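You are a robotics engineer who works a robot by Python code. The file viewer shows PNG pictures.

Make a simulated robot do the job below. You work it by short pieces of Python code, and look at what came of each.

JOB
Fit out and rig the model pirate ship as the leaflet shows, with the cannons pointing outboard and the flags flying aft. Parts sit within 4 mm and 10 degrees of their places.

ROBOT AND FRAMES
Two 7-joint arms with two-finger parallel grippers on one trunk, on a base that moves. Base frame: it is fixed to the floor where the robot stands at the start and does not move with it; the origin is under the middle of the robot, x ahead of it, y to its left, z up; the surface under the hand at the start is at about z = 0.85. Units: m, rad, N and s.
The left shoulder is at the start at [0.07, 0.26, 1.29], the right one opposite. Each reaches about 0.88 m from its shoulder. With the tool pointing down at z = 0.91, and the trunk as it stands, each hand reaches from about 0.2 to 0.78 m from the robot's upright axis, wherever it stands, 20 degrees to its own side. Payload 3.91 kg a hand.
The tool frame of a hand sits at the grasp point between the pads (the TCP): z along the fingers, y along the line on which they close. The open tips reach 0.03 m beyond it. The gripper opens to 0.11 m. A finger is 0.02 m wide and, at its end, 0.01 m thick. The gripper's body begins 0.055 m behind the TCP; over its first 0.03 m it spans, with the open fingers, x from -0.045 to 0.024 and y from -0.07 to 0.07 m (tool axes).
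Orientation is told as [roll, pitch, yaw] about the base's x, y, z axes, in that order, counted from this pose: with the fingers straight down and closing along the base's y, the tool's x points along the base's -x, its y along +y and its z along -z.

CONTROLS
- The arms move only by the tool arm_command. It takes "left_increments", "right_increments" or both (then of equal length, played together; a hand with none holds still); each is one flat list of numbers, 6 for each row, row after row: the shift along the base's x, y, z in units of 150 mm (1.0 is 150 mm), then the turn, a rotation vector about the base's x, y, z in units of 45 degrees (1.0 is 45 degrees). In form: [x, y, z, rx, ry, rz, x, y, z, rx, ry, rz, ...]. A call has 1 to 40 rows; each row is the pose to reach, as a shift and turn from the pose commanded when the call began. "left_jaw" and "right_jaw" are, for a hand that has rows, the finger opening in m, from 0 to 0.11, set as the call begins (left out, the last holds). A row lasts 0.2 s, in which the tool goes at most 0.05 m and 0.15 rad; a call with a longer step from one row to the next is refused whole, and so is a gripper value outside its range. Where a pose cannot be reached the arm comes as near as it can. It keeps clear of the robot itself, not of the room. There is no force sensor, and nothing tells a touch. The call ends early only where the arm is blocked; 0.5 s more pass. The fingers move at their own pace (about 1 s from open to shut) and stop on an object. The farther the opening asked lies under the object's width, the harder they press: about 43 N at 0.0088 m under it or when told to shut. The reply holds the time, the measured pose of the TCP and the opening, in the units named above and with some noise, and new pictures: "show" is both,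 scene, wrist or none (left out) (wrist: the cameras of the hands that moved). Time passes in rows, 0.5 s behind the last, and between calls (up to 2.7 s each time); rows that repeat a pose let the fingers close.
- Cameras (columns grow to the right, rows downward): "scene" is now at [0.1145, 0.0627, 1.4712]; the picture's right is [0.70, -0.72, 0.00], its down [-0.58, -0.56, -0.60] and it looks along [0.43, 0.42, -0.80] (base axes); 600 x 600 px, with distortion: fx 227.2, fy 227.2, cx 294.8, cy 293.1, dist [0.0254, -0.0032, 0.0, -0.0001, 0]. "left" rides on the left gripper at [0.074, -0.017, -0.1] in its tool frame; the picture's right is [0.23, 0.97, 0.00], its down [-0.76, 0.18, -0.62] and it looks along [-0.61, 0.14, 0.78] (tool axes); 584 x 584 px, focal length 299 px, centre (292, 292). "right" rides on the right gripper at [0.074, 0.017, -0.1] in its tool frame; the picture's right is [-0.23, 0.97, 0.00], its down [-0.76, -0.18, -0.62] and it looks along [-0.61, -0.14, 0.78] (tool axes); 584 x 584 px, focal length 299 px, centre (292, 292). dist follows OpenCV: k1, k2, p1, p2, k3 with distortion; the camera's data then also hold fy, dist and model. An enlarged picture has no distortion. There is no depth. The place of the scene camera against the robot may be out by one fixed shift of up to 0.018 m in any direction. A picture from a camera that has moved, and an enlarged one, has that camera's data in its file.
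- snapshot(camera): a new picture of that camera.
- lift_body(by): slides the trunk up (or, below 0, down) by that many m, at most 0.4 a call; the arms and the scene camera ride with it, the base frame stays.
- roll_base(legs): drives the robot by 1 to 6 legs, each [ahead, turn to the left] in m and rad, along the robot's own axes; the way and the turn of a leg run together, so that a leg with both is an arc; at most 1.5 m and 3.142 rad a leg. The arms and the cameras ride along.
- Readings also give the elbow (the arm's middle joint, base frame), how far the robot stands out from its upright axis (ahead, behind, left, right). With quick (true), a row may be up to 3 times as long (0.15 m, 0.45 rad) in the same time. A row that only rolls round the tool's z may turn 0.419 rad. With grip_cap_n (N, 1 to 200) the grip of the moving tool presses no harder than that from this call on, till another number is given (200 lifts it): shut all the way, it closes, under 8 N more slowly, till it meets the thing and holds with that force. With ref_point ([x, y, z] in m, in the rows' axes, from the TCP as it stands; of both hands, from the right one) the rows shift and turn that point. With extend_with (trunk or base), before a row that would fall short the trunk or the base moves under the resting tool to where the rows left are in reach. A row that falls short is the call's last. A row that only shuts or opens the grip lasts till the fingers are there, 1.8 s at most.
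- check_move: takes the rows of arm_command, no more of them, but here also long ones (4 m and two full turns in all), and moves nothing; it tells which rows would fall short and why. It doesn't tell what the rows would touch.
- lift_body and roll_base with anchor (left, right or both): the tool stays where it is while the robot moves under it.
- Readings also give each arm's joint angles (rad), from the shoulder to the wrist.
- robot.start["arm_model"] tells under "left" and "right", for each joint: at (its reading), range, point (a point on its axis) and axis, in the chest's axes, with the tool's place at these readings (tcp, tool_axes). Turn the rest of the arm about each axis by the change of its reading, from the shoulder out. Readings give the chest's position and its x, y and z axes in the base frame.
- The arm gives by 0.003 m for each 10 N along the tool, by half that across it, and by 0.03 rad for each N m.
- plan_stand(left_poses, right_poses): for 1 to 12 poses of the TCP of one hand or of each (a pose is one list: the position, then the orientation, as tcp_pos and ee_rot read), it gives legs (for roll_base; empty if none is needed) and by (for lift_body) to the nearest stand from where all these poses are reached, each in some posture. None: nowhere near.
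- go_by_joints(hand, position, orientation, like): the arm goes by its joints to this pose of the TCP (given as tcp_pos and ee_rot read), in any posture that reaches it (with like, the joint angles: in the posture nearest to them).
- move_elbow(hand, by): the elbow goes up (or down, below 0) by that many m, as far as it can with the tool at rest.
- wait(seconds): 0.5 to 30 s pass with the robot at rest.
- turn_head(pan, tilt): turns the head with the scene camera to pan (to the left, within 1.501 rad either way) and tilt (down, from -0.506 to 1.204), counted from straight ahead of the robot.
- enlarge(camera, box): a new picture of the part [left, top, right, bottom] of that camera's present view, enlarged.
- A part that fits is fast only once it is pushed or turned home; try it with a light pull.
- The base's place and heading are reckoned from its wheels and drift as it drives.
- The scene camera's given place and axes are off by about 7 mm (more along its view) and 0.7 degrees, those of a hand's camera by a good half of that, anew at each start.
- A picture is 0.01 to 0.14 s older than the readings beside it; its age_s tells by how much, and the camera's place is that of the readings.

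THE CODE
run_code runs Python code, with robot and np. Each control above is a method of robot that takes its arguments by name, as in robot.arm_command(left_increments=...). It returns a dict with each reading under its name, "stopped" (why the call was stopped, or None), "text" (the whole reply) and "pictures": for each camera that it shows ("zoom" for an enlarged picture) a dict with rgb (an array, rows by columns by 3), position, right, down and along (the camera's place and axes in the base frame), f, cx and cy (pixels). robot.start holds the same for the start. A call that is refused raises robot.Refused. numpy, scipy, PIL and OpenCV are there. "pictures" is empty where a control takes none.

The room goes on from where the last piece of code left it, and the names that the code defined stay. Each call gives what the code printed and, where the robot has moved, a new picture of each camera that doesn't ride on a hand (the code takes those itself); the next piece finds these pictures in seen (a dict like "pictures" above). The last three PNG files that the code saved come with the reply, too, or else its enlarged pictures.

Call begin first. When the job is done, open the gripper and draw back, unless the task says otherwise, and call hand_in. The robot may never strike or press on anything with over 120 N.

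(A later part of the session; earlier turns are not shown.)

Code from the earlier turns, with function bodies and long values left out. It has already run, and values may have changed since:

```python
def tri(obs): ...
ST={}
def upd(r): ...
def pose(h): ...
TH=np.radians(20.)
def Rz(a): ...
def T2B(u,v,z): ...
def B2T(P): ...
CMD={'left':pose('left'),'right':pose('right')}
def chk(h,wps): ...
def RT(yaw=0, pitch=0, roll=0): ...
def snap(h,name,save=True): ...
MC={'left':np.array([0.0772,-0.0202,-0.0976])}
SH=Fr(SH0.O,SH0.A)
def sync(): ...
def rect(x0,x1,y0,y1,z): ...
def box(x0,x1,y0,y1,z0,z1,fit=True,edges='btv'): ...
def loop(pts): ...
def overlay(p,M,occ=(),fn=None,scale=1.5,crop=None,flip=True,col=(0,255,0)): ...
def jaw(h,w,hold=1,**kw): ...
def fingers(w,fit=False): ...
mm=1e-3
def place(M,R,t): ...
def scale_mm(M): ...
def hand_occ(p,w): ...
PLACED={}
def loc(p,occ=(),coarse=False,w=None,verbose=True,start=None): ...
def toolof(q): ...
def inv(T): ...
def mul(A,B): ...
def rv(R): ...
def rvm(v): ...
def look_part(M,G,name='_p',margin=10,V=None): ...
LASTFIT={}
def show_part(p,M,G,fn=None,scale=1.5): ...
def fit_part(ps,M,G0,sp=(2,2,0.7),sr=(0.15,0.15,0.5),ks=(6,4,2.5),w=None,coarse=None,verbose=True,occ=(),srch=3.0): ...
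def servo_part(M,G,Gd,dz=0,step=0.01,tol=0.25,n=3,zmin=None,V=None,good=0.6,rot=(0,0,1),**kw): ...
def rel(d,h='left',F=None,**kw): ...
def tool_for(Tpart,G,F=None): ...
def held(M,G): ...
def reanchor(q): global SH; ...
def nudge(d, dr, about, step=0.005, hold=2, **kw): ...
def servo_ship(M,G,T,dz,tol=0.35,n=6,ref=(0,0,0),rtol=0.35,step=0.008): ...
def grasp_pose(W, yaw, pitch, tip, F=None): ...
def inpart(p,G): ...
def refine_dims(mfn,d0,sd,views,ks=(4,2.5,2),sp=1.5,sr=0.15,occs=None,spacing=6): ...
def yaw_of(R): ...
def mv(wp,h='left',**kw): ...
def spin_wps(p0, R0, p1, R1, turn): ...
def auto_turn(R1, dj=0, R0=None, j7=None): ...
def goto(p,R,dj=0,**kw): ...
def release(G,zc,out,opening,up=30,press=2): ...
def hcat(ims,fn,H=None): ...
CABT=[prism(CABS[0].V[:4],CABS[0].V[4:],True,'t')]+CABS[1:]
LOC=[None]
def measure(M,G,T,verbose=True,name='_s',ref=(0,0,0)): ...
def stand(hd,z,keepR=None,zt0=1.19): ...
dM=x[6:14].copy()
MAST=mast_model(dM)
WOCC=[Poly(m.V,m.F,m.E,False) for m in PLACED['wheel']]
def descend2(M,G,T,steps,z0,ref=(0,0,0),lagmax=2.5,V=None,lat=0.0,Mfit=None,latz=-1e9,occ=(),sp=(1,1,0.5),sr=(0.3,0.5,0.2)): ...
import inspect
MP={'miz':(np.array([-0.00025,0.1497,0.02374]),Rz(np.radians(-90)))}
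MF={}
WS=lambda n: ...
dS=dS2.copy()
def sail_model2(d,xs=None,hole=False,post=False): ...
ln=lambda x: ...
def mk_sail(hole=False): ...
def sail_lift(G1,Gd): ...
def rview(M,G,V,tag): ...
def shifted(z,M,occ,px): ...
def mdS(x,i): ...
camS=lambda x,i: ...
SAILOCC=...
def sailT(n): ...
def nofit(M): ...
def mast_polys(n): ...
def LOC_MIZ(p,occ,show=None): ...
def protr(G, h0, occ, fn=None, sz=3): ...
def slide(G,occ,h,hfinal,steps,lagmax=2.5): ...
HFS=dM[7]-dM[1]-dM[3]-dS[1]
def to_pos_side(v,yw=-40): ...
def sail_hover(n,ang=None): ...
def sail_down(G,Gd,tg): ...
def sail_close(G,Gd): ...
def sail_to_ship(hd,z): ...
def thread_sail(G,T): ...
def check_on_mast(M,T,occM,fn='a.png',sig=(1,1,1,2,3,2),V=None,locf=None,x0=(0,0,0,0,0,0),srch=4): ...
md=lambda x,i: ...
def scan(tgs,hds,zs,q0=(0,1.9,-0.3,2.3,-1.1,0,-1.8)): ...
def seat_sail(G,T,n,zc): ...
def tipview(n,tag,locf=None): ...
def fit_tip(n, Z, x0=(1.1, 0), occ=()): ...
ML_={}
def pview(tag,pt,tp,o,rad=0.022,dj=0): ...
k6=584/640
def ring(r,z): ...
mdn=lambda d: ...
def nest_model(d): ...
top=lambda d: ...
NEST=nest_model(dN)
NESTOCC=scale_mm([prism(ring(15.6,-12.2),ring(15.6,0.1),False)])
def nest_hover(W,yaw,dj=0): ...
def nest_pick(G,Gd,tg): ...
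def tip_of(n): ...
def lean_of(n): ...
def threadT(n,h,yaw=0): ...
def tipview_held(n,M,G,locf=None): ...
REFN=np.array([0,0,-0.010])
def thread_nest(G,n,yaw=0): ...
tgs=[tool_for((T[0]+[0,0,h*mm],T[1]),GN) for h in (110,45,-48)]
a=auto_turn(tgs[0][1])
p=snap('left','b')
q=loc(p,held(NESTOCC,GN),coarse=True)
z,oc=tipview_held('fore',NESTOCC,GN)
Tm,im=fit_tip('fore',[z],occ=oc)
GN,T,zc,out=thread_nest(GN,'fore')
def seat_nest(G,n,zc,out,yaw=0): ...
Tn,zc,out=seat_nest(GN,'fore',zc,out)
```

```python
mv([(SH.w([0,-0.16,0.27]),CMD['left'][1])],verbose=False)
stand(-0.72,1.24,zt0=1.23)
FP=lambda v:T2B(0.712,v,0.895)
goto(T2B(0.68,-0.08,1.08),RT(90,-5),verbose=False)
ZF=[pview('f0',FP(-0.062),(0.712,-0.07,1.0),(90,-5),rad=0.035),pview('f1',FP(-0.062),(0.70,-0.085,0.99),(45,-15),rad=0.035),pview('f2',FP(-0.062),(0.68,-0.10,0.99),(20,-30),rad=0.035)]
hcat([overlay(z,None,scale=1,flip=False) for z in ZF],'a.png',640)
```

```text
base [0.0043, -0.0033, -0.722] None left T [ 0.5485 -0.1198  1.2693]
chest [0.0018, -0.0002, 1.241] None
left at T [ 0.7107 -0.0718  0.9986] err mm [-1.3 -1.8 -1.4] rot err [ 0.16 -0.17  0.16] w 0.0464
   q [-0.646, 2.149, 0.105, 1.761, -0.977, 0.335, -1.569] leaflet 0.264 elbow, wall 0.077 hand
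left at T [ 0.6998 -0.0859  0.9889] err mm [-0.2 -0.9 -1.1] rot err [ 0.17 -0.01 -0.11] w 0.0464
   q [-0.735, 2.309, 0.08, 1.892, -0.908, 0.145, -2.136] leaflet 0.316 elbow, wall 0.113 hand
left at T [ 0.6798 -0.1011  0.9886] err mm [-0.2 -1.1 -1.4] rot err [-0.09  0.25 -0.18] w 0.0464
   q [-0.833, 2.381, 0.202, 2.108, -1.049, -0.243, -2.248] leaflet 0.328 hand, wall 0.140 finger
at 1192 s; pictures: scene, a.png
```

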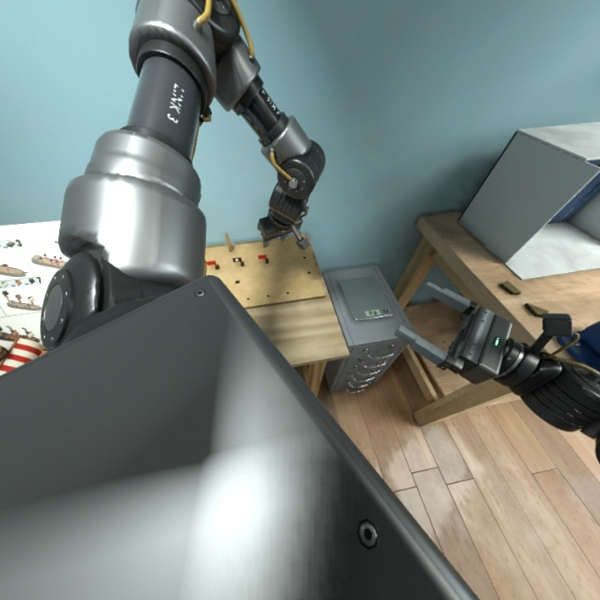

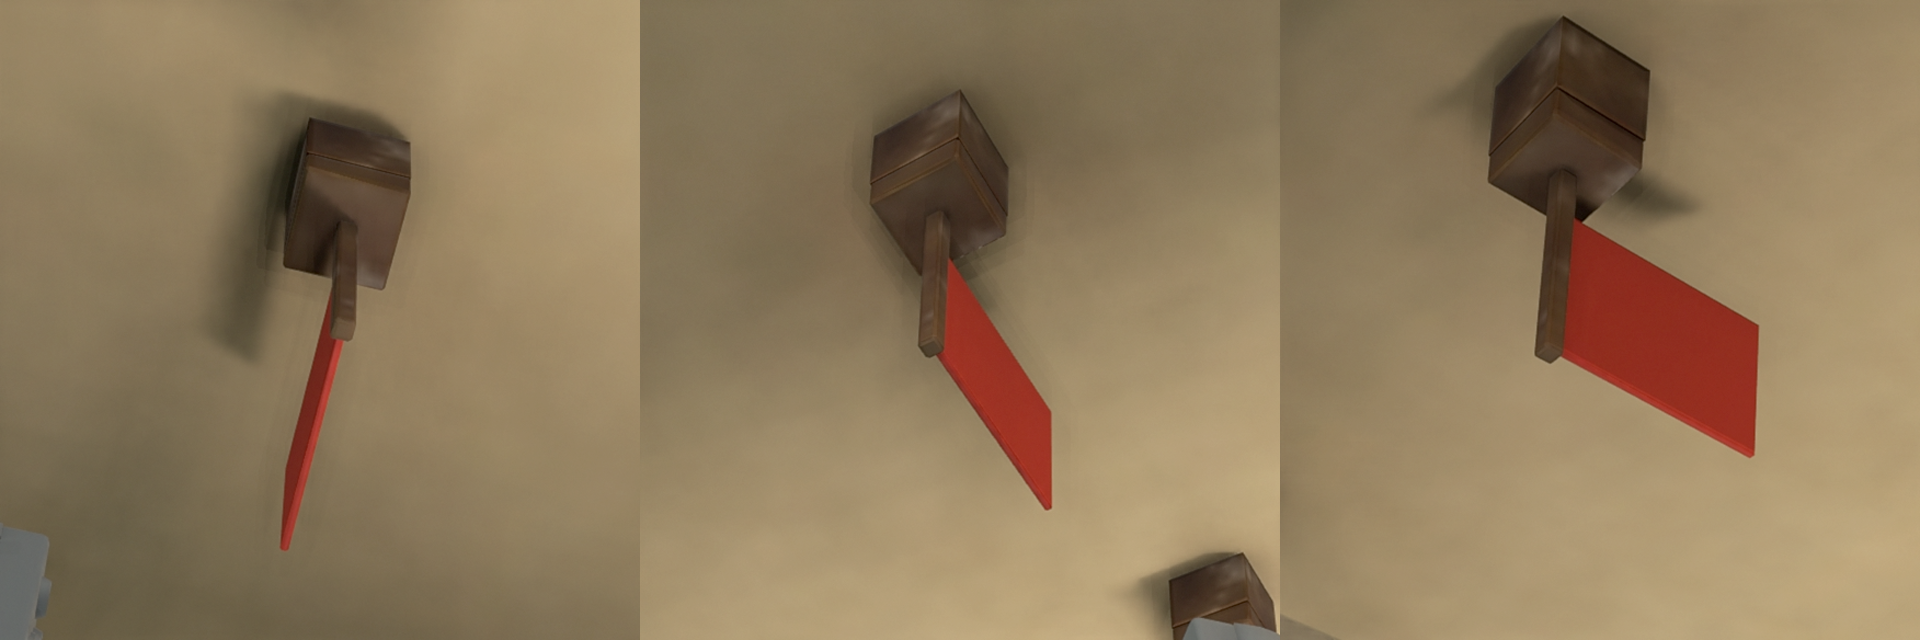

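```python
g_=lambda *pp:[(ZF[i],x*k6,y*k6) for i,(x,y) in enumerate(pp)]
pts={'t--':g_((409,191),(318,153),(276,108)),'t+-':g_((304,165),(230,202),(209,181)),'t-+':g_((385,290),(365,236),(362,168)),'b--':g_((410,143),(320,90),(283,16)),'pole':g_((342,330),(291,348),(268,354)),'ct':g_((285,548),(408,508),(472,456)),'cb':g_((288,468),(411,411),(478,326))}
for n,o in pts.items():
    X,e=tri(o); print(n,np.round(B2T(X)*1e3,1),e)
```

```text
t-- [706.2 -70.7 872.4] [[-0.6, 1.1], [2.2, 2.3], [-3.7, -2.8]]
t+- [718.3 -70.5 872.7] [[-0.5, 3.4], [1.7, 2.3], [-4.8, -4.0]]
t-+ [706.  -59.2 873.7] [[-1.3, 1.8], [3.2, 1.2], [-4.6, -2.3]]
b-- [706.  -71.  859.6] [[-0.7, 1.6], [2.5, 2.3], [-4.3, -3.1]]
pole [712.1 -64.9 897.5] [[-0.7, 1.1], [2.3, 1.8], [-3.4, -2.3]]
ct [711.9 -37.  896.6] [[-0.7, 1.2], [2.8, 2.1], [-4.0, -2.9]]
cb [712.  -36.5 878.3] [[0.4, 1.6], [0.6, 3.0], [-2.9, -3.9]]
at 1192 s; pictures: none, as the robot has not moved
```

```python
def flag_model(d):
    w,h,pw,ph,cl,c0,c1,ct,sm=d[:9]
    return scale_mm([box(-w/2,w/2,-w/2,w/2,-h,0),box(-pw/2,pw/2,-pw/2,pw/2,0.01,ph,'out'),box(-ct/2,ct/2,pw/2+0.01,cl,c0,c1,'out'),loop(rect(-w/2-0.02,w/2+0.02,-w/2-0.02,w/2+0.02,-sm))])
WF0=(T2B(0.7121,-0.0648,0.8728),Rz(TH))
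VF=[inpart(z,WF0) for z in ZF]; occs=[hand_occ(z,0.046) for z in VF]
mdf=lambda d:place(flag_model(d),rvm(d[9:12]),np.zeros(3))
dF0=[12,13,2.4,24.7,28.2,5.5,23.8,1,3,0,0,0]
d_,VF1=refine_dims(lambda d:mdf(dF0)[:3],[0],[0],VF,ks=(10,6,3),occs=occs)
dF,VF2=refine_dims(mdf,dF0,[0.3,1,0.3,1,1,1,1,0.3,1,1,1,2],VF1,ks=(5,3,2),occs=occs,spacing=4)
hcat([overlay(z,mdf(dF),o,scale=1.2,flip=False) for z,o in zip(VF2,occs)],'a.png',640)
```

```text
dims [0.] sd [0.] med 0.62 good 0.66
[[-1.18  0.29 -1.67  0.12 -0.14 -0.34]
 [ 0.93 -0.25  1.09  0.04  0.36  0.11]
 [-0.34 -1.77  3.09 -0.02  0.55 -0.01]]
dims [12.08 13.95  2.12 24.53 28.2   5.63 23.4   0.95  3.82  0.04  0.34  0.12] sd [0.05 0.07 0.01 0.12 0.11 0.04 0.1  0.02 0.04 0.12 0.1  0.09] med 0.14 good 0.89
[[ 2.1  -0.26  0.99 -0.04  0.44  0.2 ]
 [-0.39 -0.11 -0.36  0.08 -0.07 -0.1 ]
 [ 0.06  0.66 -1.61  0.03 -0.24 -0.04]]
at 1192 s; pictures: a.png
```

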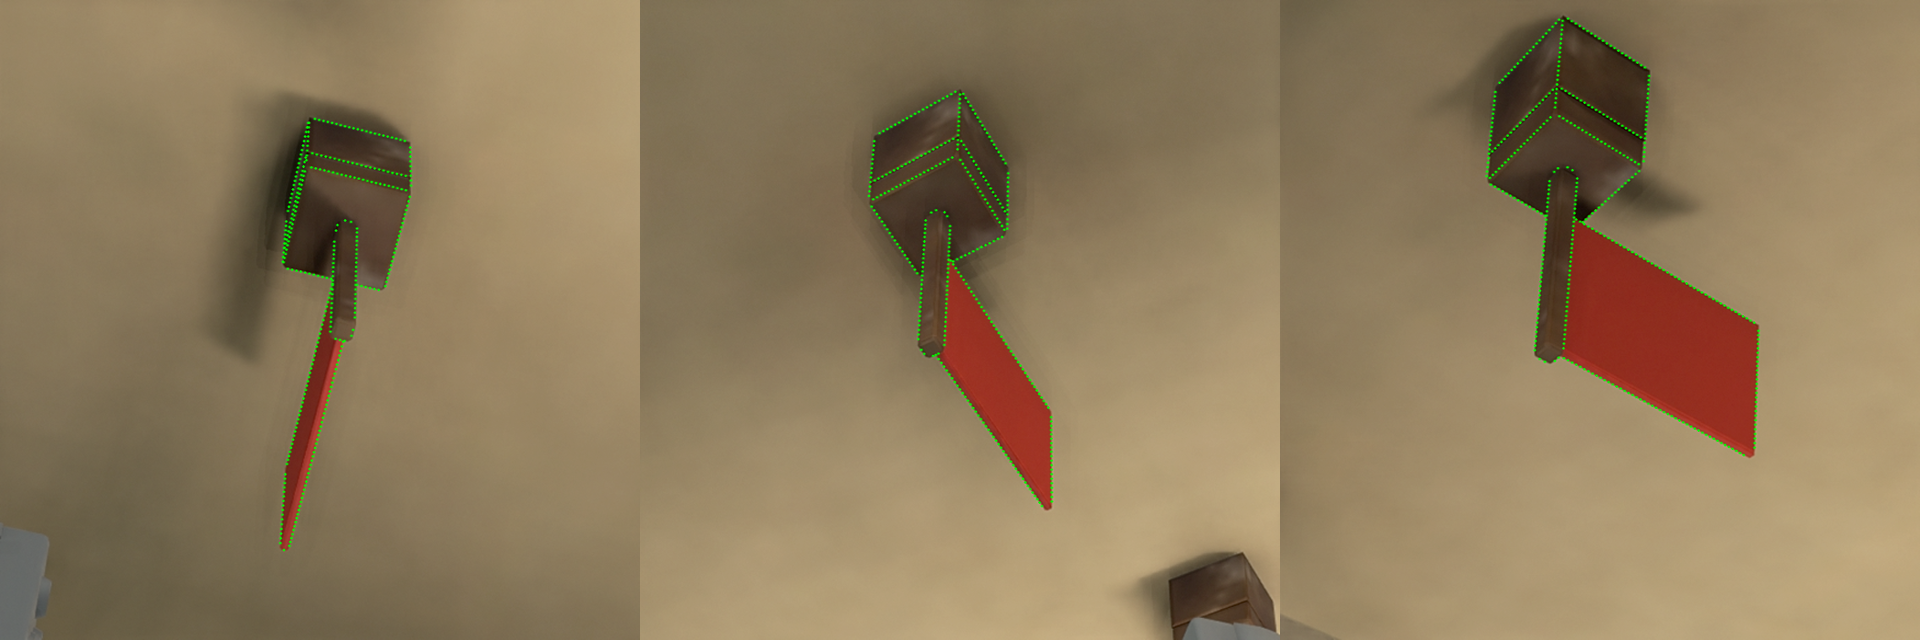

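```python
dFs=dF[:9].copy(); dFs[:2]=[12.0,14.0]; dFs[2:8]*=12.0/12.08; dFs[8]=3.9
FLAG=flag_model(dFs)
FLAGOCC=scale_mm([box(-6.5,6.5,-6.5,6.5,-14.3,0.3,False),box(-1.6,1.6,-1.6,29,0,25,False)])
ZFT=0.8762
kwF=dict(sp=(2,2,0.7),sr=(0.2,0.2,0.7),ks=(6,4,2.5))
def flag_hover(v,u=0.712):
    W=(T2B(u,v,ZFT),Rz(TH))
    tg=grasp_pose(W,90,0,(0,0,-9.0)); Gd=mul(inv(tg),W)
    goto(tg[0]+[0,0,0.10],tg[1],jaw=0.032); mv([(tg[0]+[0,0,0.045],tg[1])],hold=2)
    G0=mul(inv(pose('left')),W)
    p=look_part(FLAG,G0,margin=14); G=fit_part(p,FLAG,G0,srch=8,sp=(5,5,0.7),sr=(0.2,0.2,2),ks=(8,5,3,2)); show_part(p,FLAG,G,'a.png')
    Wm=mul(pose('left'),G); print('offset',np.round(B2T(Wm[0]-W[0])*1e3,1),'rot',np.round(rv(W[1].T@Wm[1]),2),LASTFIT['score'],LASTFIT['good'])
    return G,Gd,tg
G,Gd,tg=flag_hover(-0.0665)
```

```text
left at T [ 0.7115 -0.0679  0.997 ] err mm [-0.5 -1.4  0.3] rot err [0.29 0.06 0.07] w 0.0319
   q [-0.59, 1.998, 0.199, 1.772, -1.084, 0.26, -1.641] leaflet 0.214 elbow, wall 0.076 hand
left at T [ 0.711  -0.0666  0.9424] err mm [-1.  -0.1  0.7] rot err [ 0.29 -0.06 -0.05] w 0.0319
   q [-0.759, 1.988, 0.218, 1.745, -0.955, 0.197, -1.634] leaflet 0.200 elbow, wall 0.077 hand
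fit [-2.1   1.07 -2.64  0.12  0.14  0.23] sd [0.03 0.09 0.19 0.1  0.04 0.04] n 256 med px 0.23 good 0.91
offset [-2.1  1.1 -2.6] rot [0.12 0.14 0.23] 0.7528323531150818 0.9140625
at 1196 s; pictures: scene, a.png
```

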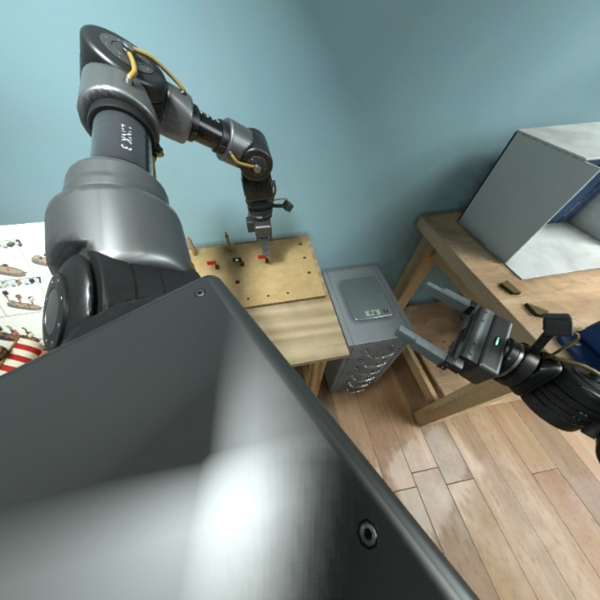

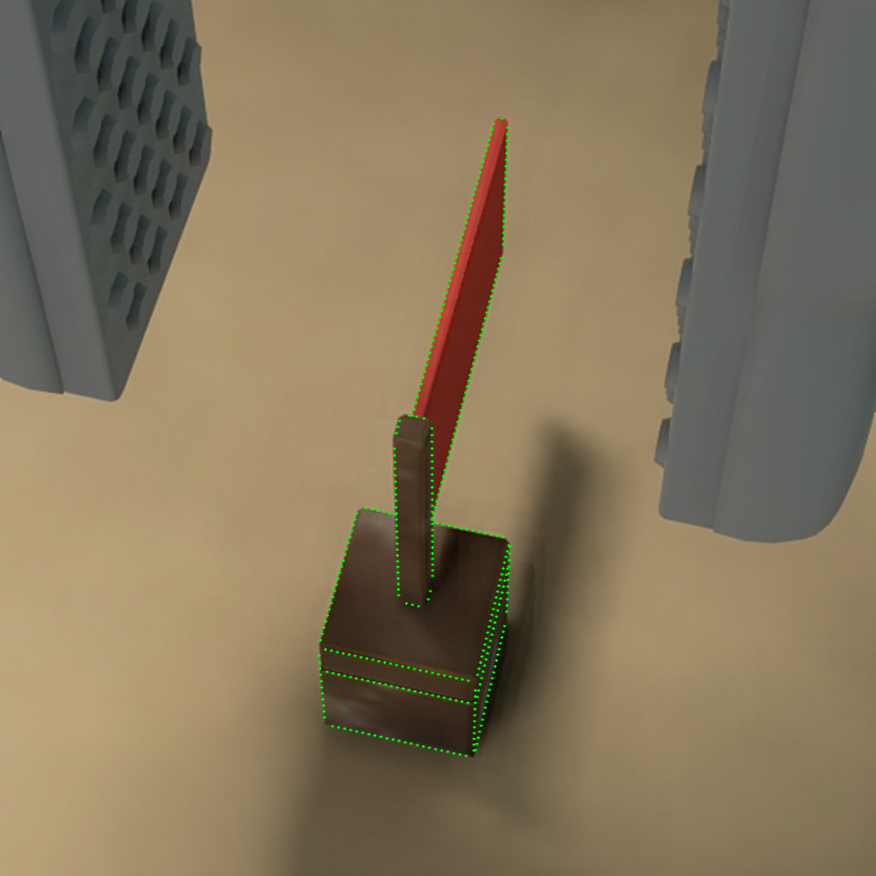

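```python
def flag_down(G,Gd,tg):
    G,p=servo_part(FLAG,G,Gd,dz=0.012,n=1,zmin=tg[0][2]+0.008,rot=(0,0,1),**kwF)
    G,p=servo_part(FLAG,G,Gd,n=3,zmin=tg[0][2]-0.0015,tol=0.6,rot=(0,0,0),step=0.005,**kwF); show_part(p,FLAG,G,'a.png')
    return G
G=flag_down(G,Gd,tg)
```

```text
fit [-0.82  0.64  2.85  0.14 -0.02 -0.27] sd [0.02 0.08 0.13 0.09 0.04 0.04] n 294 med px 0.34 good 0.8
  part err [-0.82  0.64  2.85] [ 0.14 -0.02 -0.27] tcp z 0.9036 cmd 0.9054
fit [ 0.78 -0.72  0.43  0.14  0.   -0.27] sd [0.02 0.08 0.12 0.09 0.04 0.03] n 297 med px 0.41 good 0.82
  part err [ 0.78 -0.72  0.43] [ 0.14  0.   -0.27] tcp z 0.8951 cmd 0.8962
fit [-0.44  0.63 -0.3   0.19  0.04 -0.27] sd [0.02 0.08 0.12 0.09 0.04 0.03] n 296 med px 0.41 good 0.82
  part err [-0.44  0.63 -0.3 ] [ 0.19  0.04 -0.27] tcp z 0.8949 cmd 0.8966
fit [ 0.46  0.38 -0.02  0.21  0.01 -0.26] sd [0.02 0.08 0.12 0.09 0.04 0.03] n 294 med px 0.4 good 0.84
  part err [ 0.46  0.38 -0.02] [ 0.21  0.01 -0.26] tcp z 0.8938 cmd 0.8963
at 1200 s; pictures: scene, a.png
```

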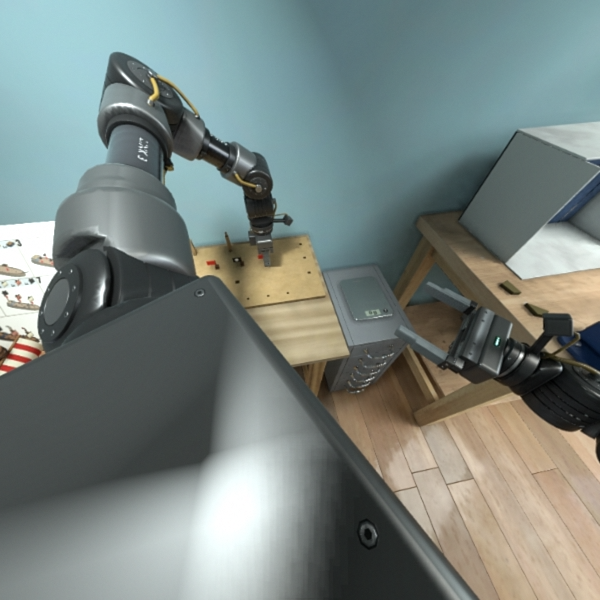

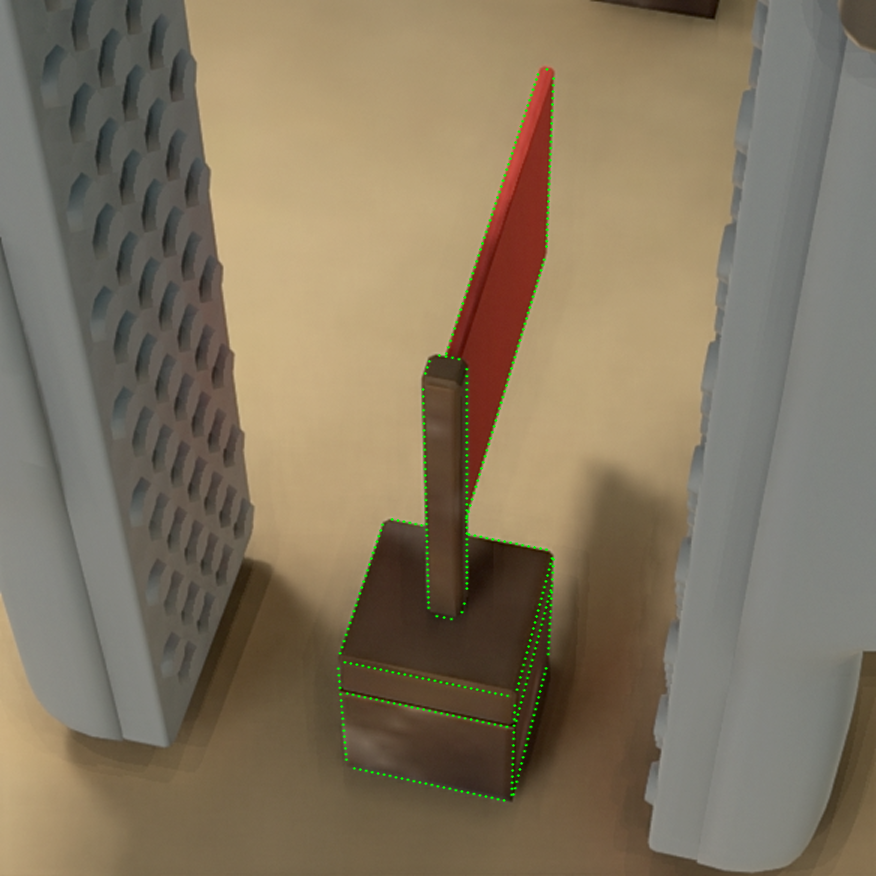

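```python
def flag_grab(G,Gd):
    jaw('left',0.0,hold=7,grip_cap_n=20)
    p=look_part(FLAG,G); G1=fit_part(p,FLAG,G,sp=(2,2,0.7),sr=(0.5,0.5,0.5),ks=(6,4,2.5)); print('closed',np.round(G1[0]*1e3,2),np.round(rv(Gd[1].T@G1[1]),2))
    for dz,st in((8,0.002),(17,0.005)):
        rel((0,0,dz),step=st,hold=2)
        p=look_part(FLAG,G1); G1=fit_part(p,FLAG,G1,sp=(1,1,0.7),sr=(1,0.5,0.5),ks=(6,4,2.5)); print('lifted',np.round(G1[0]*1e3,2),np.round(rv(Gd[1].T@G1[1]),2))
    p=look_part(FLAG,G1,margin=30); show_part(p,FLAG,G1,'a.png'); return G1
GF=flag_grab(G,Gd)
```

```text
left at T [ 0.7103 -0.0659  0.8938] err mm [-0.1 -0.8 -2.5] rot err [-0.12  0.06  0.3 ] w 0.0118
fit [-0.78  0.37 -0.33 -0.09 -0.09  0.38] sd [0.04 0.15 0.24 0.14 0.07 0.08] n 156 med px 0.48 good 0.79
closed [-0.76  0.32 20.85] [ 0.12 -0.07  0.12]
left at T [ 0.7088 -0.066   0.9028] err mm [-1.6 -0.9 -1.5] rot err [-0.12  0.06  0.3 ] w 0.0118
fit [ 0.03 -0.17  0.2   0.23  0.07 -0.02] sd [0.04 0.15 0.24 0.13 0.07 0.08] n 158 med px 0.42 good 0.82
lifted [-0.58  0.29 20.65] [0.35 0.   0.1 ]
left at T [ 0.7095 -0.0654  0.9209] err mm [-0.8 -0.3 -0.4] rot err [-0.12  0.06  0.3 ] w 0.0118
fit [ 0.   -0.04  0.1   0.1   0.07  0.01] sd [0.05 0.16 0.26 0.13 0.06 0.08] n 157 med px 0.38 good 0.83
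lifted [-0.54  0.29 20.55] [0.45 0.07 0.11]
at 1205 s; pictures: scene, a.png
```

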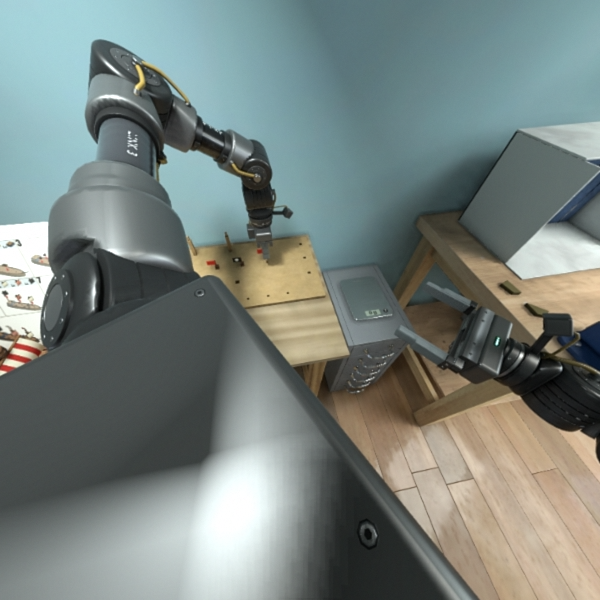

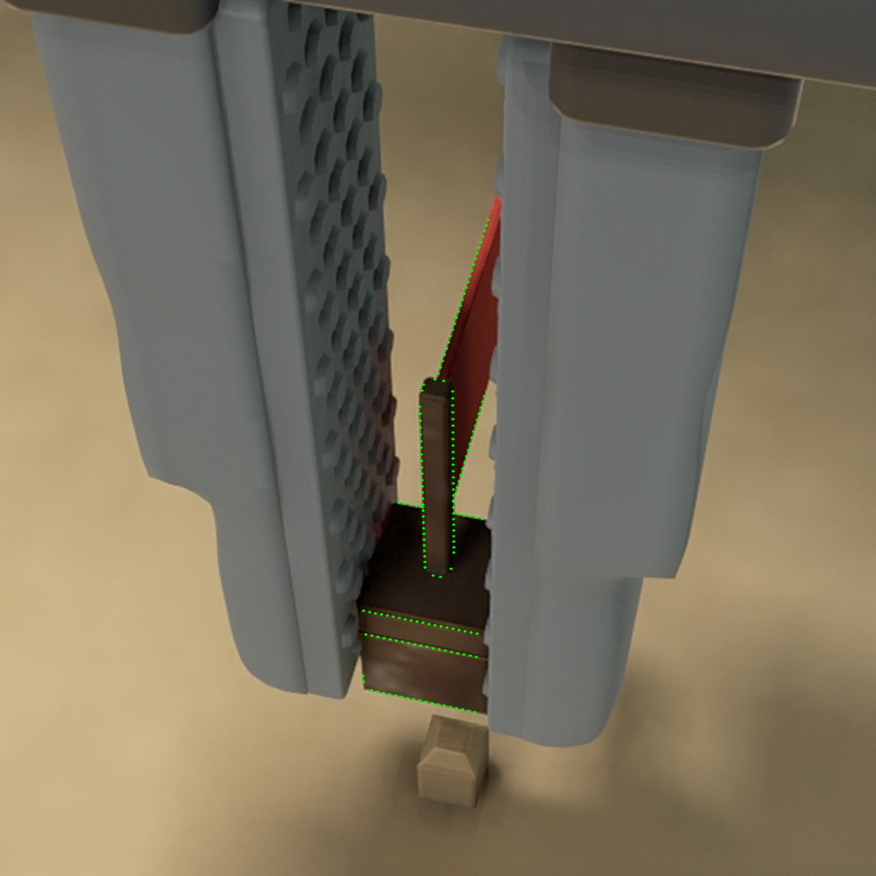

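```python
rel((0,0,60),step=0.02,verbose=False)
goto(T2B(0.50,-0.16,1.18),RT(131,0),hold=2)
zr_=rview(FLAG,GF,np.array([[0,0,0.02],[0,0,-0.016]]),'rf')
overlay(zr_,held(FLAG,GF),fingers(0.0118),flip=False,fn='a.png'); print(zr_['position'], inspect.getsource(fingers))
```

```text
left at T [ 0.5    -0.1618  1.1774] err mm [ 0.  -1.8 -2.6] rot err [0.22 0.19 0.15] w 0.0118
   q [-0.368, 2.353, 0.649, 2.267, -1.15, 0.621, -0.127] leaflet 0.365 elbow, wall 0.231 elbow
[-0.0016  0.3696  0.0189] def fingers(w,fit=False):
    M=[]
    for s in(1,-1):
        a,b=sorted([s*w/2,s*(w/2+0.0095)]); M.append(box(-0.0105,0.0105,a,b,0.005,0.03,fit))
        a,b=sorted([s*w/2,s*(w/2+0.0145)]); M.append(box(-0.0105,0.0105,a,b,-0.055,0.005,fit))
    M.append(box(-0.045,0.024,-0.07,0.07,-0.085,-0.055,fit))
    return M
at 1209 s; pictures: scene, a.png
```

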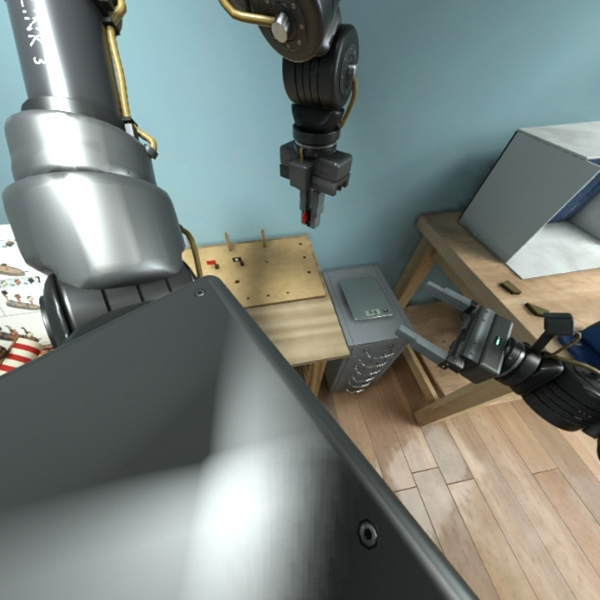

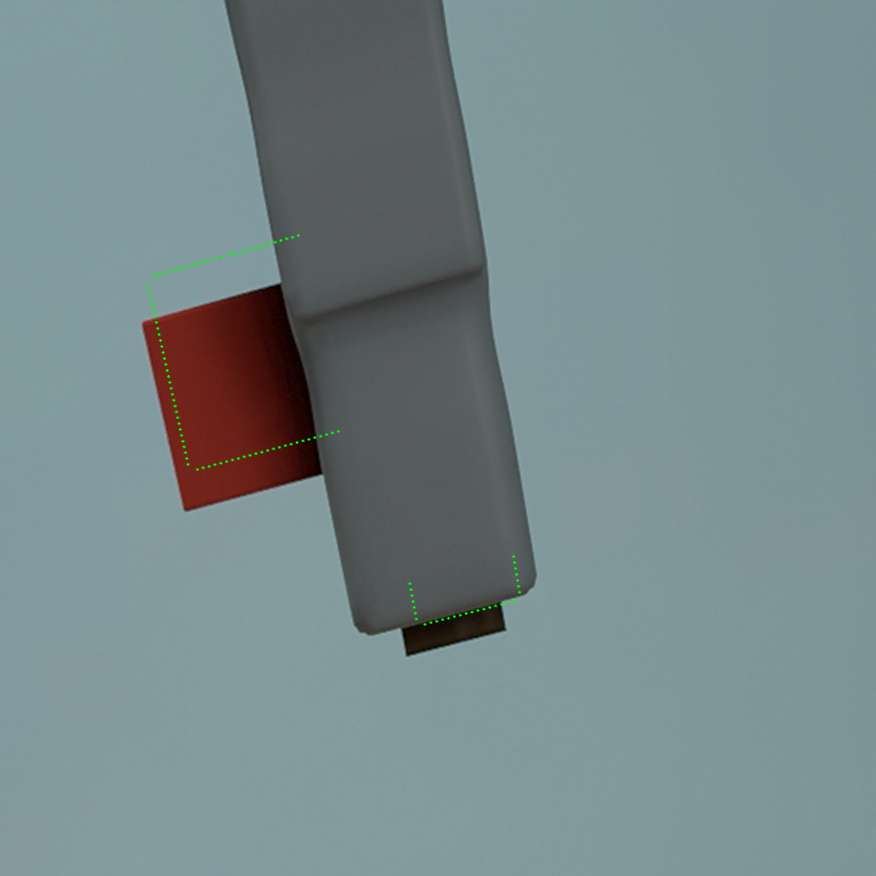

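```python
dFs=dFs*0.991; FLAG=flag_model(dFs)
GF=(MC['left']+(GF[0]-MC['left'])*0.991,GF[1])
p=look_part(FLAG,GF); GF=fit_part(p,FLAG,GF,sp=(1,1,0.3),sr=(0.5,0.3,0.3),ks=(6,4,2.5)); print(GF[0]*1e3,rv(Gd[1].T@GF[1]))
stand(-0.1,1.35,zt0=1.23)
T=threadT('miz',13.9)
tgs=[tool_for((T[0]+[0,0,h*mm],T[1]),GF) for h in (70,40,-16)]
print([B2T(t[0]) for t in tgs]); a=(yaw_of(tgs[0][1])-yaw_of(CMD['left'][1])+180)%360-180
print(a,chk('left',spin_wps(*CMD['left'],tgs[0][0],tgs[0][1],a)+tgs[1:]))
```

```text
fit [ 0.01 -0.05 -0.    0.03  0.03 -0.  ] sd [0.04 0.12 0.2  0.12 0.06 0.08] n 154 med px 0.42 good 0.84
[ 0.21    0.0928 19.4933] [0.4801 0.1059 0.1048]
chest [0.0022, -0.0002, 1.3483] None
base [0.0023, 0.0014, -0.088] None left T [0.5134 0.2241 1.3386]
[array([0.4053, 0.6382, 1.1621]), array([0.4053, 0.6382, 1.1321]), array([0.4053, 0.6382, 1.0761])]
-76.26391084980611 every row is in reach
at 1215 s; pictures: scene, 2260_zoom.png
```

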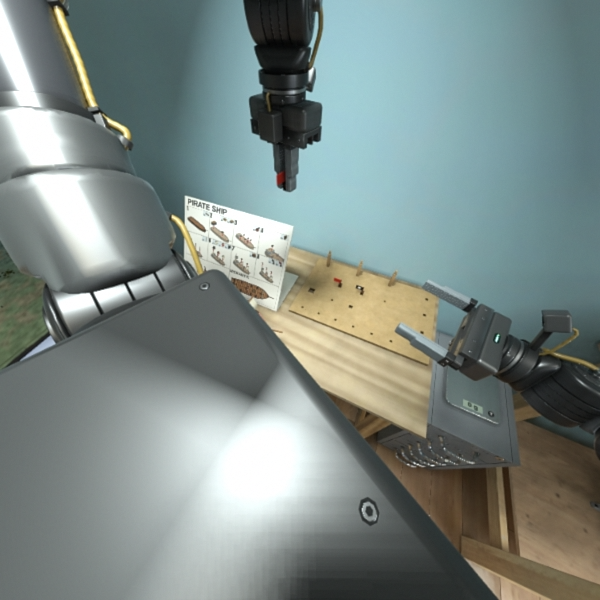

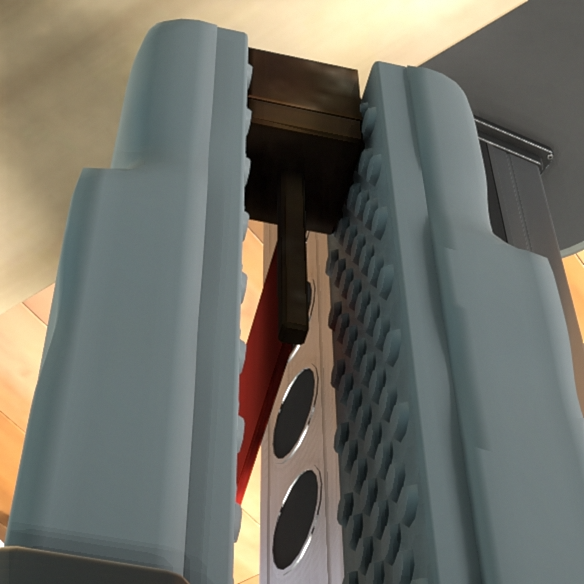

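```python
tm=tool_for((np.array([0,0.03,0.26]),T[1]),GF)
mv(spin_wps(*CMD['left'],tm[0],tm[1],a),hold=2)
p=snap('left','_s',save=False); q=loc(p,held(FLAGOCC,GF),coarse=True); reanchor(q)
tgs=[tool_for((T[0]+[0,0,h*mm],T[1]),GF) for h in (70,40)]
mv(tgs,hold=2)
SMZ=place(SAILOCC,Rz(np.pi/2)@rvm([0,-3,0]),sailT('miz')[0]+[0,-0.0023,0]); PLACED['sail_miz']=SMZ
MIZM=CABT[:1]+WOCC+SMZ+nofit(place(MAST,ML_['miz'][1],ML_['miz'][0]))
p=snap('left','b'); q1=loc(p,held(FLAGOCC,GF),coarse=True); q=LOC_MIZ(p,held(FLAGOCC,GF),show='a.png'); print(q['n'],LASTFIT['good'],LASTFIT['sd'])
for qq in (q1,q):
    Pp=mul(toolof(qq),GF); print(Pp[0]*1e3, rv(Pp[1]@T[1].T))
z,oc=tipview_held('miz',FLAGOCC,GF,locf=LOC_MIZ); Tm,im=fit_tip('miz',[z],occ=oc); hcat(im,'c.png',700)
```

```text
left at T [0.4092 0.524  1.1675] err mm [1.8 1.4 0.6] rot err [-0.1  -0.08 -0.24] w 0.0118
   q [0.724, 2.255, -1.098, 2.107, -1.112, 0.29, -2.642] leaflet 0.201 finger, wall 0.379 hand
coarse 34 / 34
loc n 129 / 131 med 0.104 d mm [ 2.17 -0.37  1.09] d deg [0.15 0.18 0.01] sd [0.74 0.41 0.14]
ship moved by [-2.2 -0.4 -1.1] -0.01
left at T [0.4037 0.6387 1.1308] err mm [ 0.5  0.2 -0.3] rot err [-0.1  -0.08 -0.23] w 0.0118
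   q [0.689, 2.199, -1.367, 1.705, -0.948, 0.382, -3.0] leaflet 0.186 finger, wall 0.384 hand
coarse 45 / 45
loc n 87 / 90 med 0.082 d mm [-2.92  0.97 -1.33] d deg [ 0.23 -0.19  0.03] sd [1.4  2.06 0.17]
91 0.9191919191919192 [0.6386 0.6141 0.3098 0.1135 0.1133 0.0402]
[ -1.7281 147.005  226.3349] [ 0.172  -0.1949 -0.1915]
[ -6.8666 147.7194 226.7215] [-0.014   0.1387 -0.0966]
miz n 90 [0.64 0.61 0.32]
fit [ 0.27  0.31  0.27 -0.45] sd [0.11 0.02 0.92 0.15] n 24 med px 0.38 good 0.92
miz tip [  0.58 148.98 171.59]
at 1220 s; pictures: scene, b.png, a.png, c.png
```

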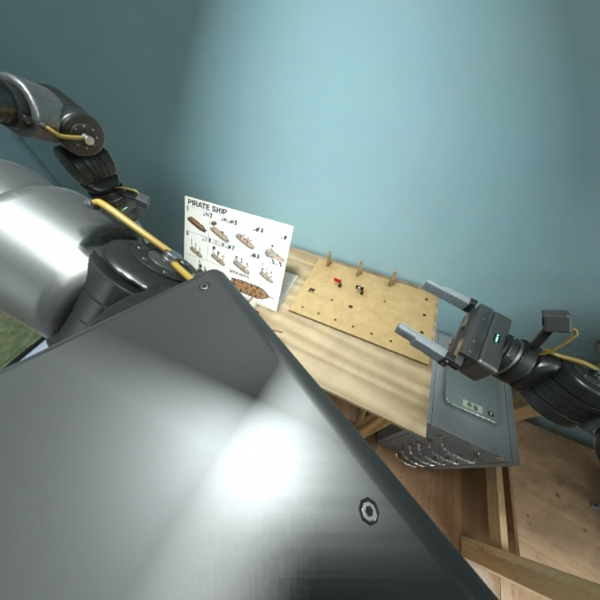

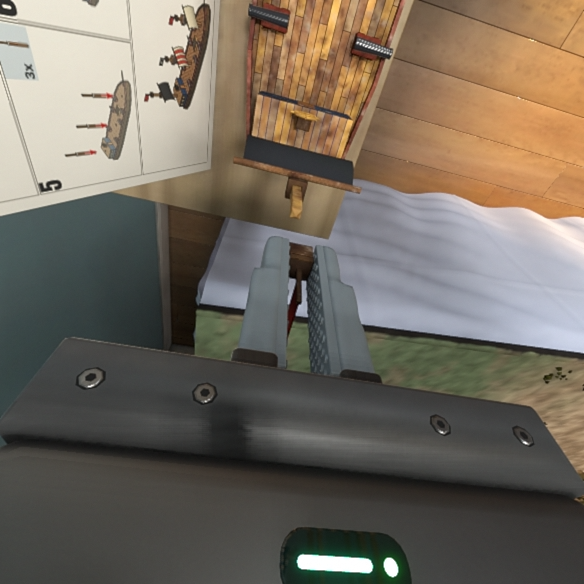

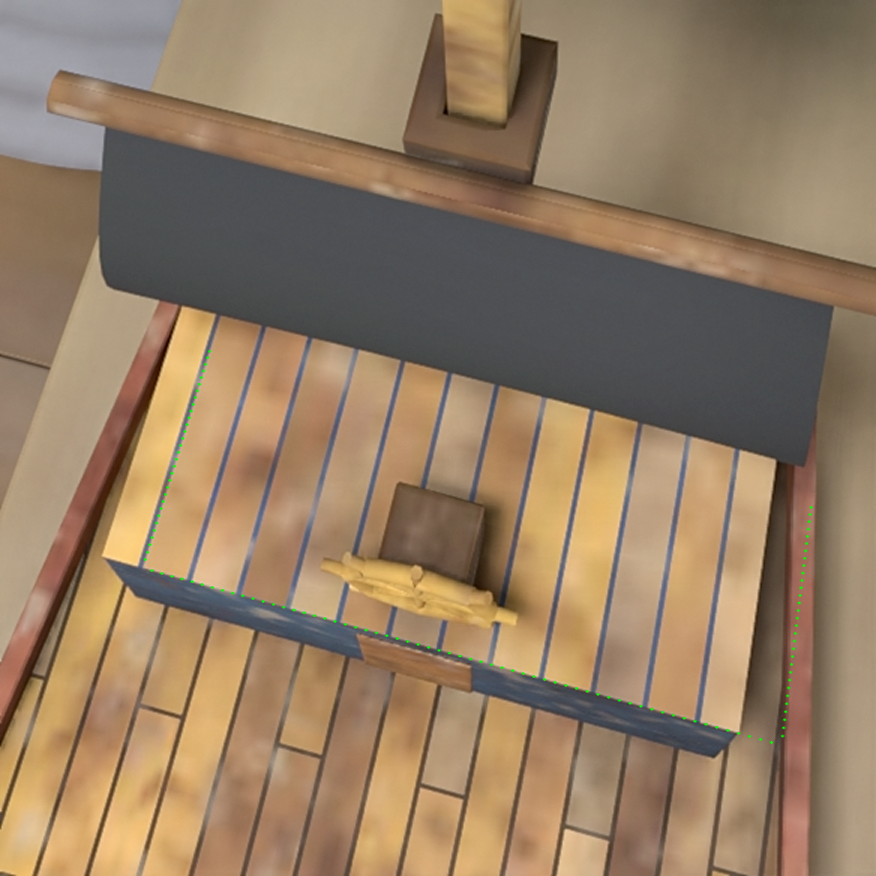

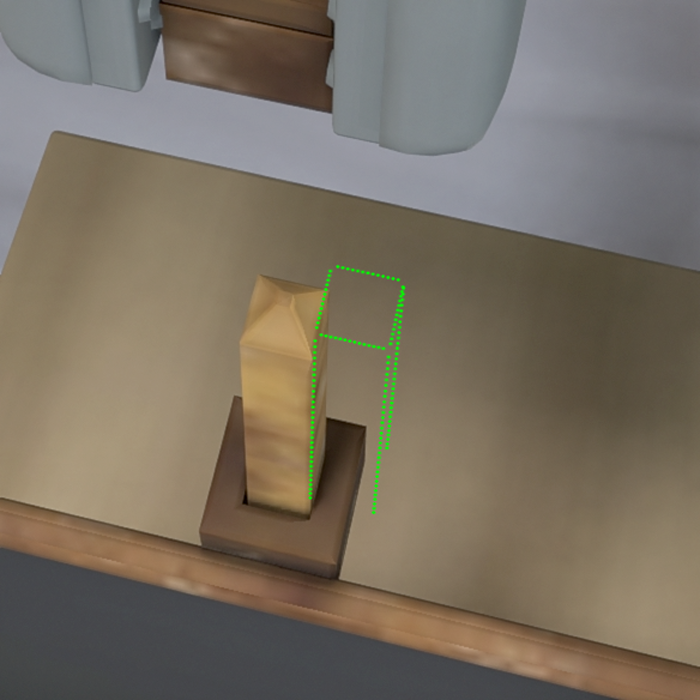

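```python
r=upd(robot.move_elbow(hand='left',by=0.06)); print(ST['left_joint angles']); sync()
LOC[0]=None
p=snap('left','_s',save=False); q1=loc(p,held(FLAGOCC,GF),coarse=True); q2=loc(p,held(FLAGOCC,GF),start=q1); reanchor(q2)
z,oc=tipview_held('miz',FLAGOCC,GF); Tm,im=fit_tip('miz',[z],x0=(1.38,0.07),occ=oc); hcat(im,'a.png',700)
e,er,q=measure(FLAGOCC,GF,T,ref=(0,0,-0.014))
```

```text
[0.201, 2.269, -1.435, 1.756, -0.354, 0.496, -2.777]
coarse 45 / 45
loc n 87 / 90 med 0.079 d mm [-2.04  1.55  0.6 ] d deg [ 0.05 -0.02 -0.02] sd [1.39 1.94 0.17]
loc n 87 / 90 med 0.08 d mm [-1.81  1.62  0.58] d deg [ 0.03  0.02 -0.02] sd [0.82 0.9  0.14]
ship moved by [ 2.3 -0.9 -0.6] 0.02
miz n 87 [0.82 0.9  0.14]
fit [ 1.22  0.18  0.96 -0.47] sd [0.03 0.01 0.26 0.15] n 96 med px 0.45 good 0.84
miz tip [  0.27 146.46 171.54]
  pos err [-0.9   2.61 40.49] rot [-0.12 -0.11 -0.18] n 87 sd [0.82 0.9  0.14] d [-0.3  0.2  0.1] w 0.0118
at 1221 s; pictures: scene, a.png
```

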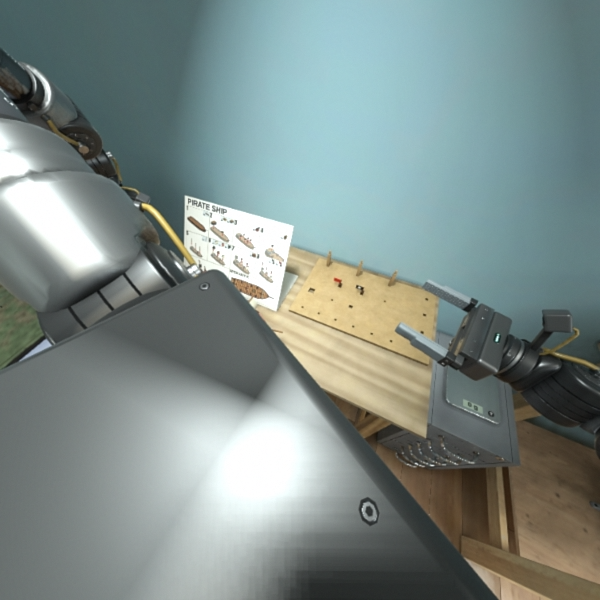

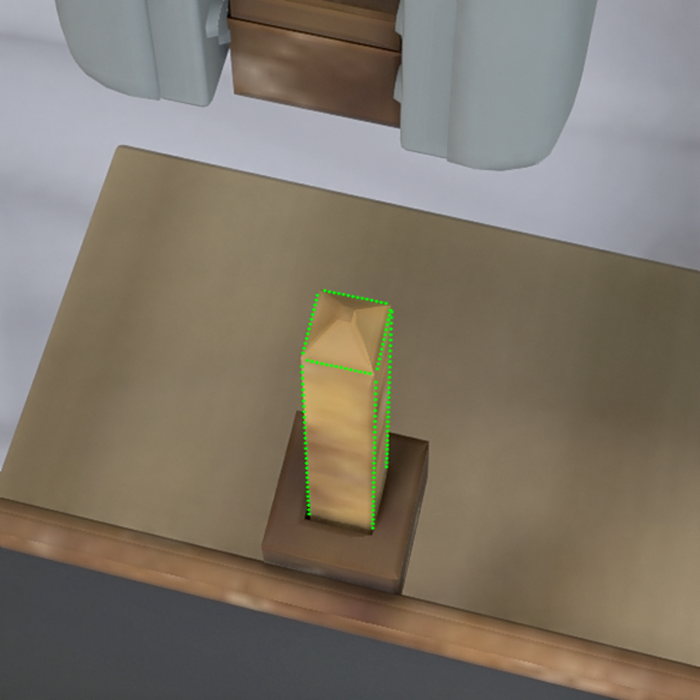

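```python
REFF=np.array([0,0,-0.0135])
def cap_flag(G,n):
    T=threadT(n,13.9)
    e,er,q=measure(FLAGOCC,G,T,ref=REFF)
    nudge([-e[0],-e[1],15-e[2]],-er*(np.abs(er)>0.3),G[0],step=0.008)
    z,oc=tipview_held(n,FLAGOCC,G); r0=rv(ML_[n][1]@MP[n][1].T); Tm,im=fit_tip(n,[z],x0=r0[:2],occ=oc+list(PLACED.get('nest_'+n,[]))); hcat(im,'b.png',700)
    old=tip_of(n); new=Tm[0]+Tm[1]@[0,0,dM[7]*mm]; print('tip shift',(new-old)*1e3)
    assert LASTFIT['good']>0.65 and np.abs(new-old).max()<0.0015
    T=(T[0]+(new-old)*[1,1,0],T[1])
    e,er,q=servo_ship(FLAGOCC,G,T,4,tol=0.5,n=3,ref=REFF,rtol=0.6)
    G,zc,out=descend2(FLAGOCC,G,T,[2.5,2,2,2,2,2,2,2,2,2],e[2]+4,ref=REFF,Mfit=FLAG,lat=0.7,latz=-1.5,lagmax=2.4,sp=(1,1,0.3),sr=(1.5,0.5,0.5))
    p=look_part(FLAG,G,margin=30); show_part(p,FLAG,G,'a.png')
    return T,zc,out
T,zc,out=cap_flag(GF,'miz')
```

```text
pos err [-0.87  2.65 40.48] rot [-0.13 -0.11 -0.18] n 87 sd [0.82 0.9  0.14] d [-0.2  0.3  0.1] w 0.0118
miz n 93 [0.71 0.75 0.13]
fit [ 1.17  0.17  1.01 -0.48] sd [0.03 0.01 0.21 0.14] n 102 med px 0.37 good 0.87
miz tip [  0.24 146.59 171.53]
tip shift [0.2956 0.5688 0.1647]
  pos err [ 0.21 -0.86 10.04] rot [-0.09 -0.06 -0.16] n 93 sd [0.71 0.75 0.13] d [ 0.2  1.  -0.7] w 0.0118
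  pos err [ 0.69 -0.62 -0.28] rot [-0.14  0.   -0.18] n 88 sd [0.68 0.76 0.12] d [0.2 1.6 0.2] w 0.0118
  pos err [-0.3  -1.2  -0.14] rot [-0.08 -0.03 -0.17] n 88 sd [0.68 0.78 0.12] d [ 1.2  2.1 -0.6] w 0.0118
  pos err [-0.01  0.68  0.65] rot [-0.04 -0.09 -0.18] n 86 sd [0.69 0.79 0.12] d [-1.5  0.2  0.3] w 0.0118
  cmd z 2.2 pos [-0.56  0.65  1.37] rot [-0.1 -0.1 -0.2] lag -0.78 n 87 slip [-0.1 -0.  -0.1 -0.1  0.1 -0.1] 0.87
  cmd z 0.2 pos [ 0.28 -0.03 -0.67] rot [-0.1 -0.1 -0.2] lag -0.82 n 85 slip [-0.  -0.  -0.1 -0.   0.1 -0.1] 0.85
  cmd z -1.8 pos [ 0.64  0.48 -3.05] rot [-0.1 -0.  -0.2] lag -1.21 n 89 slip [-0.  -0.  -0.1 -0.1  0.1 -0.1] 0.85
  cmd z -3.8 pos [-0.06 -0.09 -4.44] rot [-0.1 -0.1 -0.2] lag -0.59 n 90 slip [-0.  -0.  -0.1 -0.   0.1 -0.1] 0.87
  cmd z -5.8 pos [ 0.11  0.47 -6.75] rot [-0.1 -0.1 -0.2] lag -0.9 n 87 slip [-0.1 -0.  -0.1 -0.   0.1 -0.1] 0.86
  cmd z -7.8 pos [ 0.39  0.25 -8.3 ] rot [-0.  -0.1 -0.2] lag -0.45 n 89 slip [-0.  -0.  -0.1 -0.   0.1 -0.1] 0.86
  cmd z -9.8 pos [-0.43 -0.14 -9.89] rot [-0.1 -0.1 -0.2] lag -0.04 n 87 slip [-0.1 -0.  -0.1 -0.   0.1 -0.1] 0.85
  cmd z -11.8 pos [ -0.7    0.56 -10.04] rot [-0.  -0.1 -0.2] lag 1.81 n 89 slip [-0.1 -0.  -0.1 -0.   0.1 -0.1] 0.85
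  cmd z -13.8 pos [ -0.87   0.46 -10.2 ] rot [-0.  -0.3 -0.2] lag 3.65 n 87 slip [-0.1 -0.  -0.1 -0.   0.1 -0.1] 0.86
  blocked
at 1232 s; pictures: scene, b.png, a.png
```

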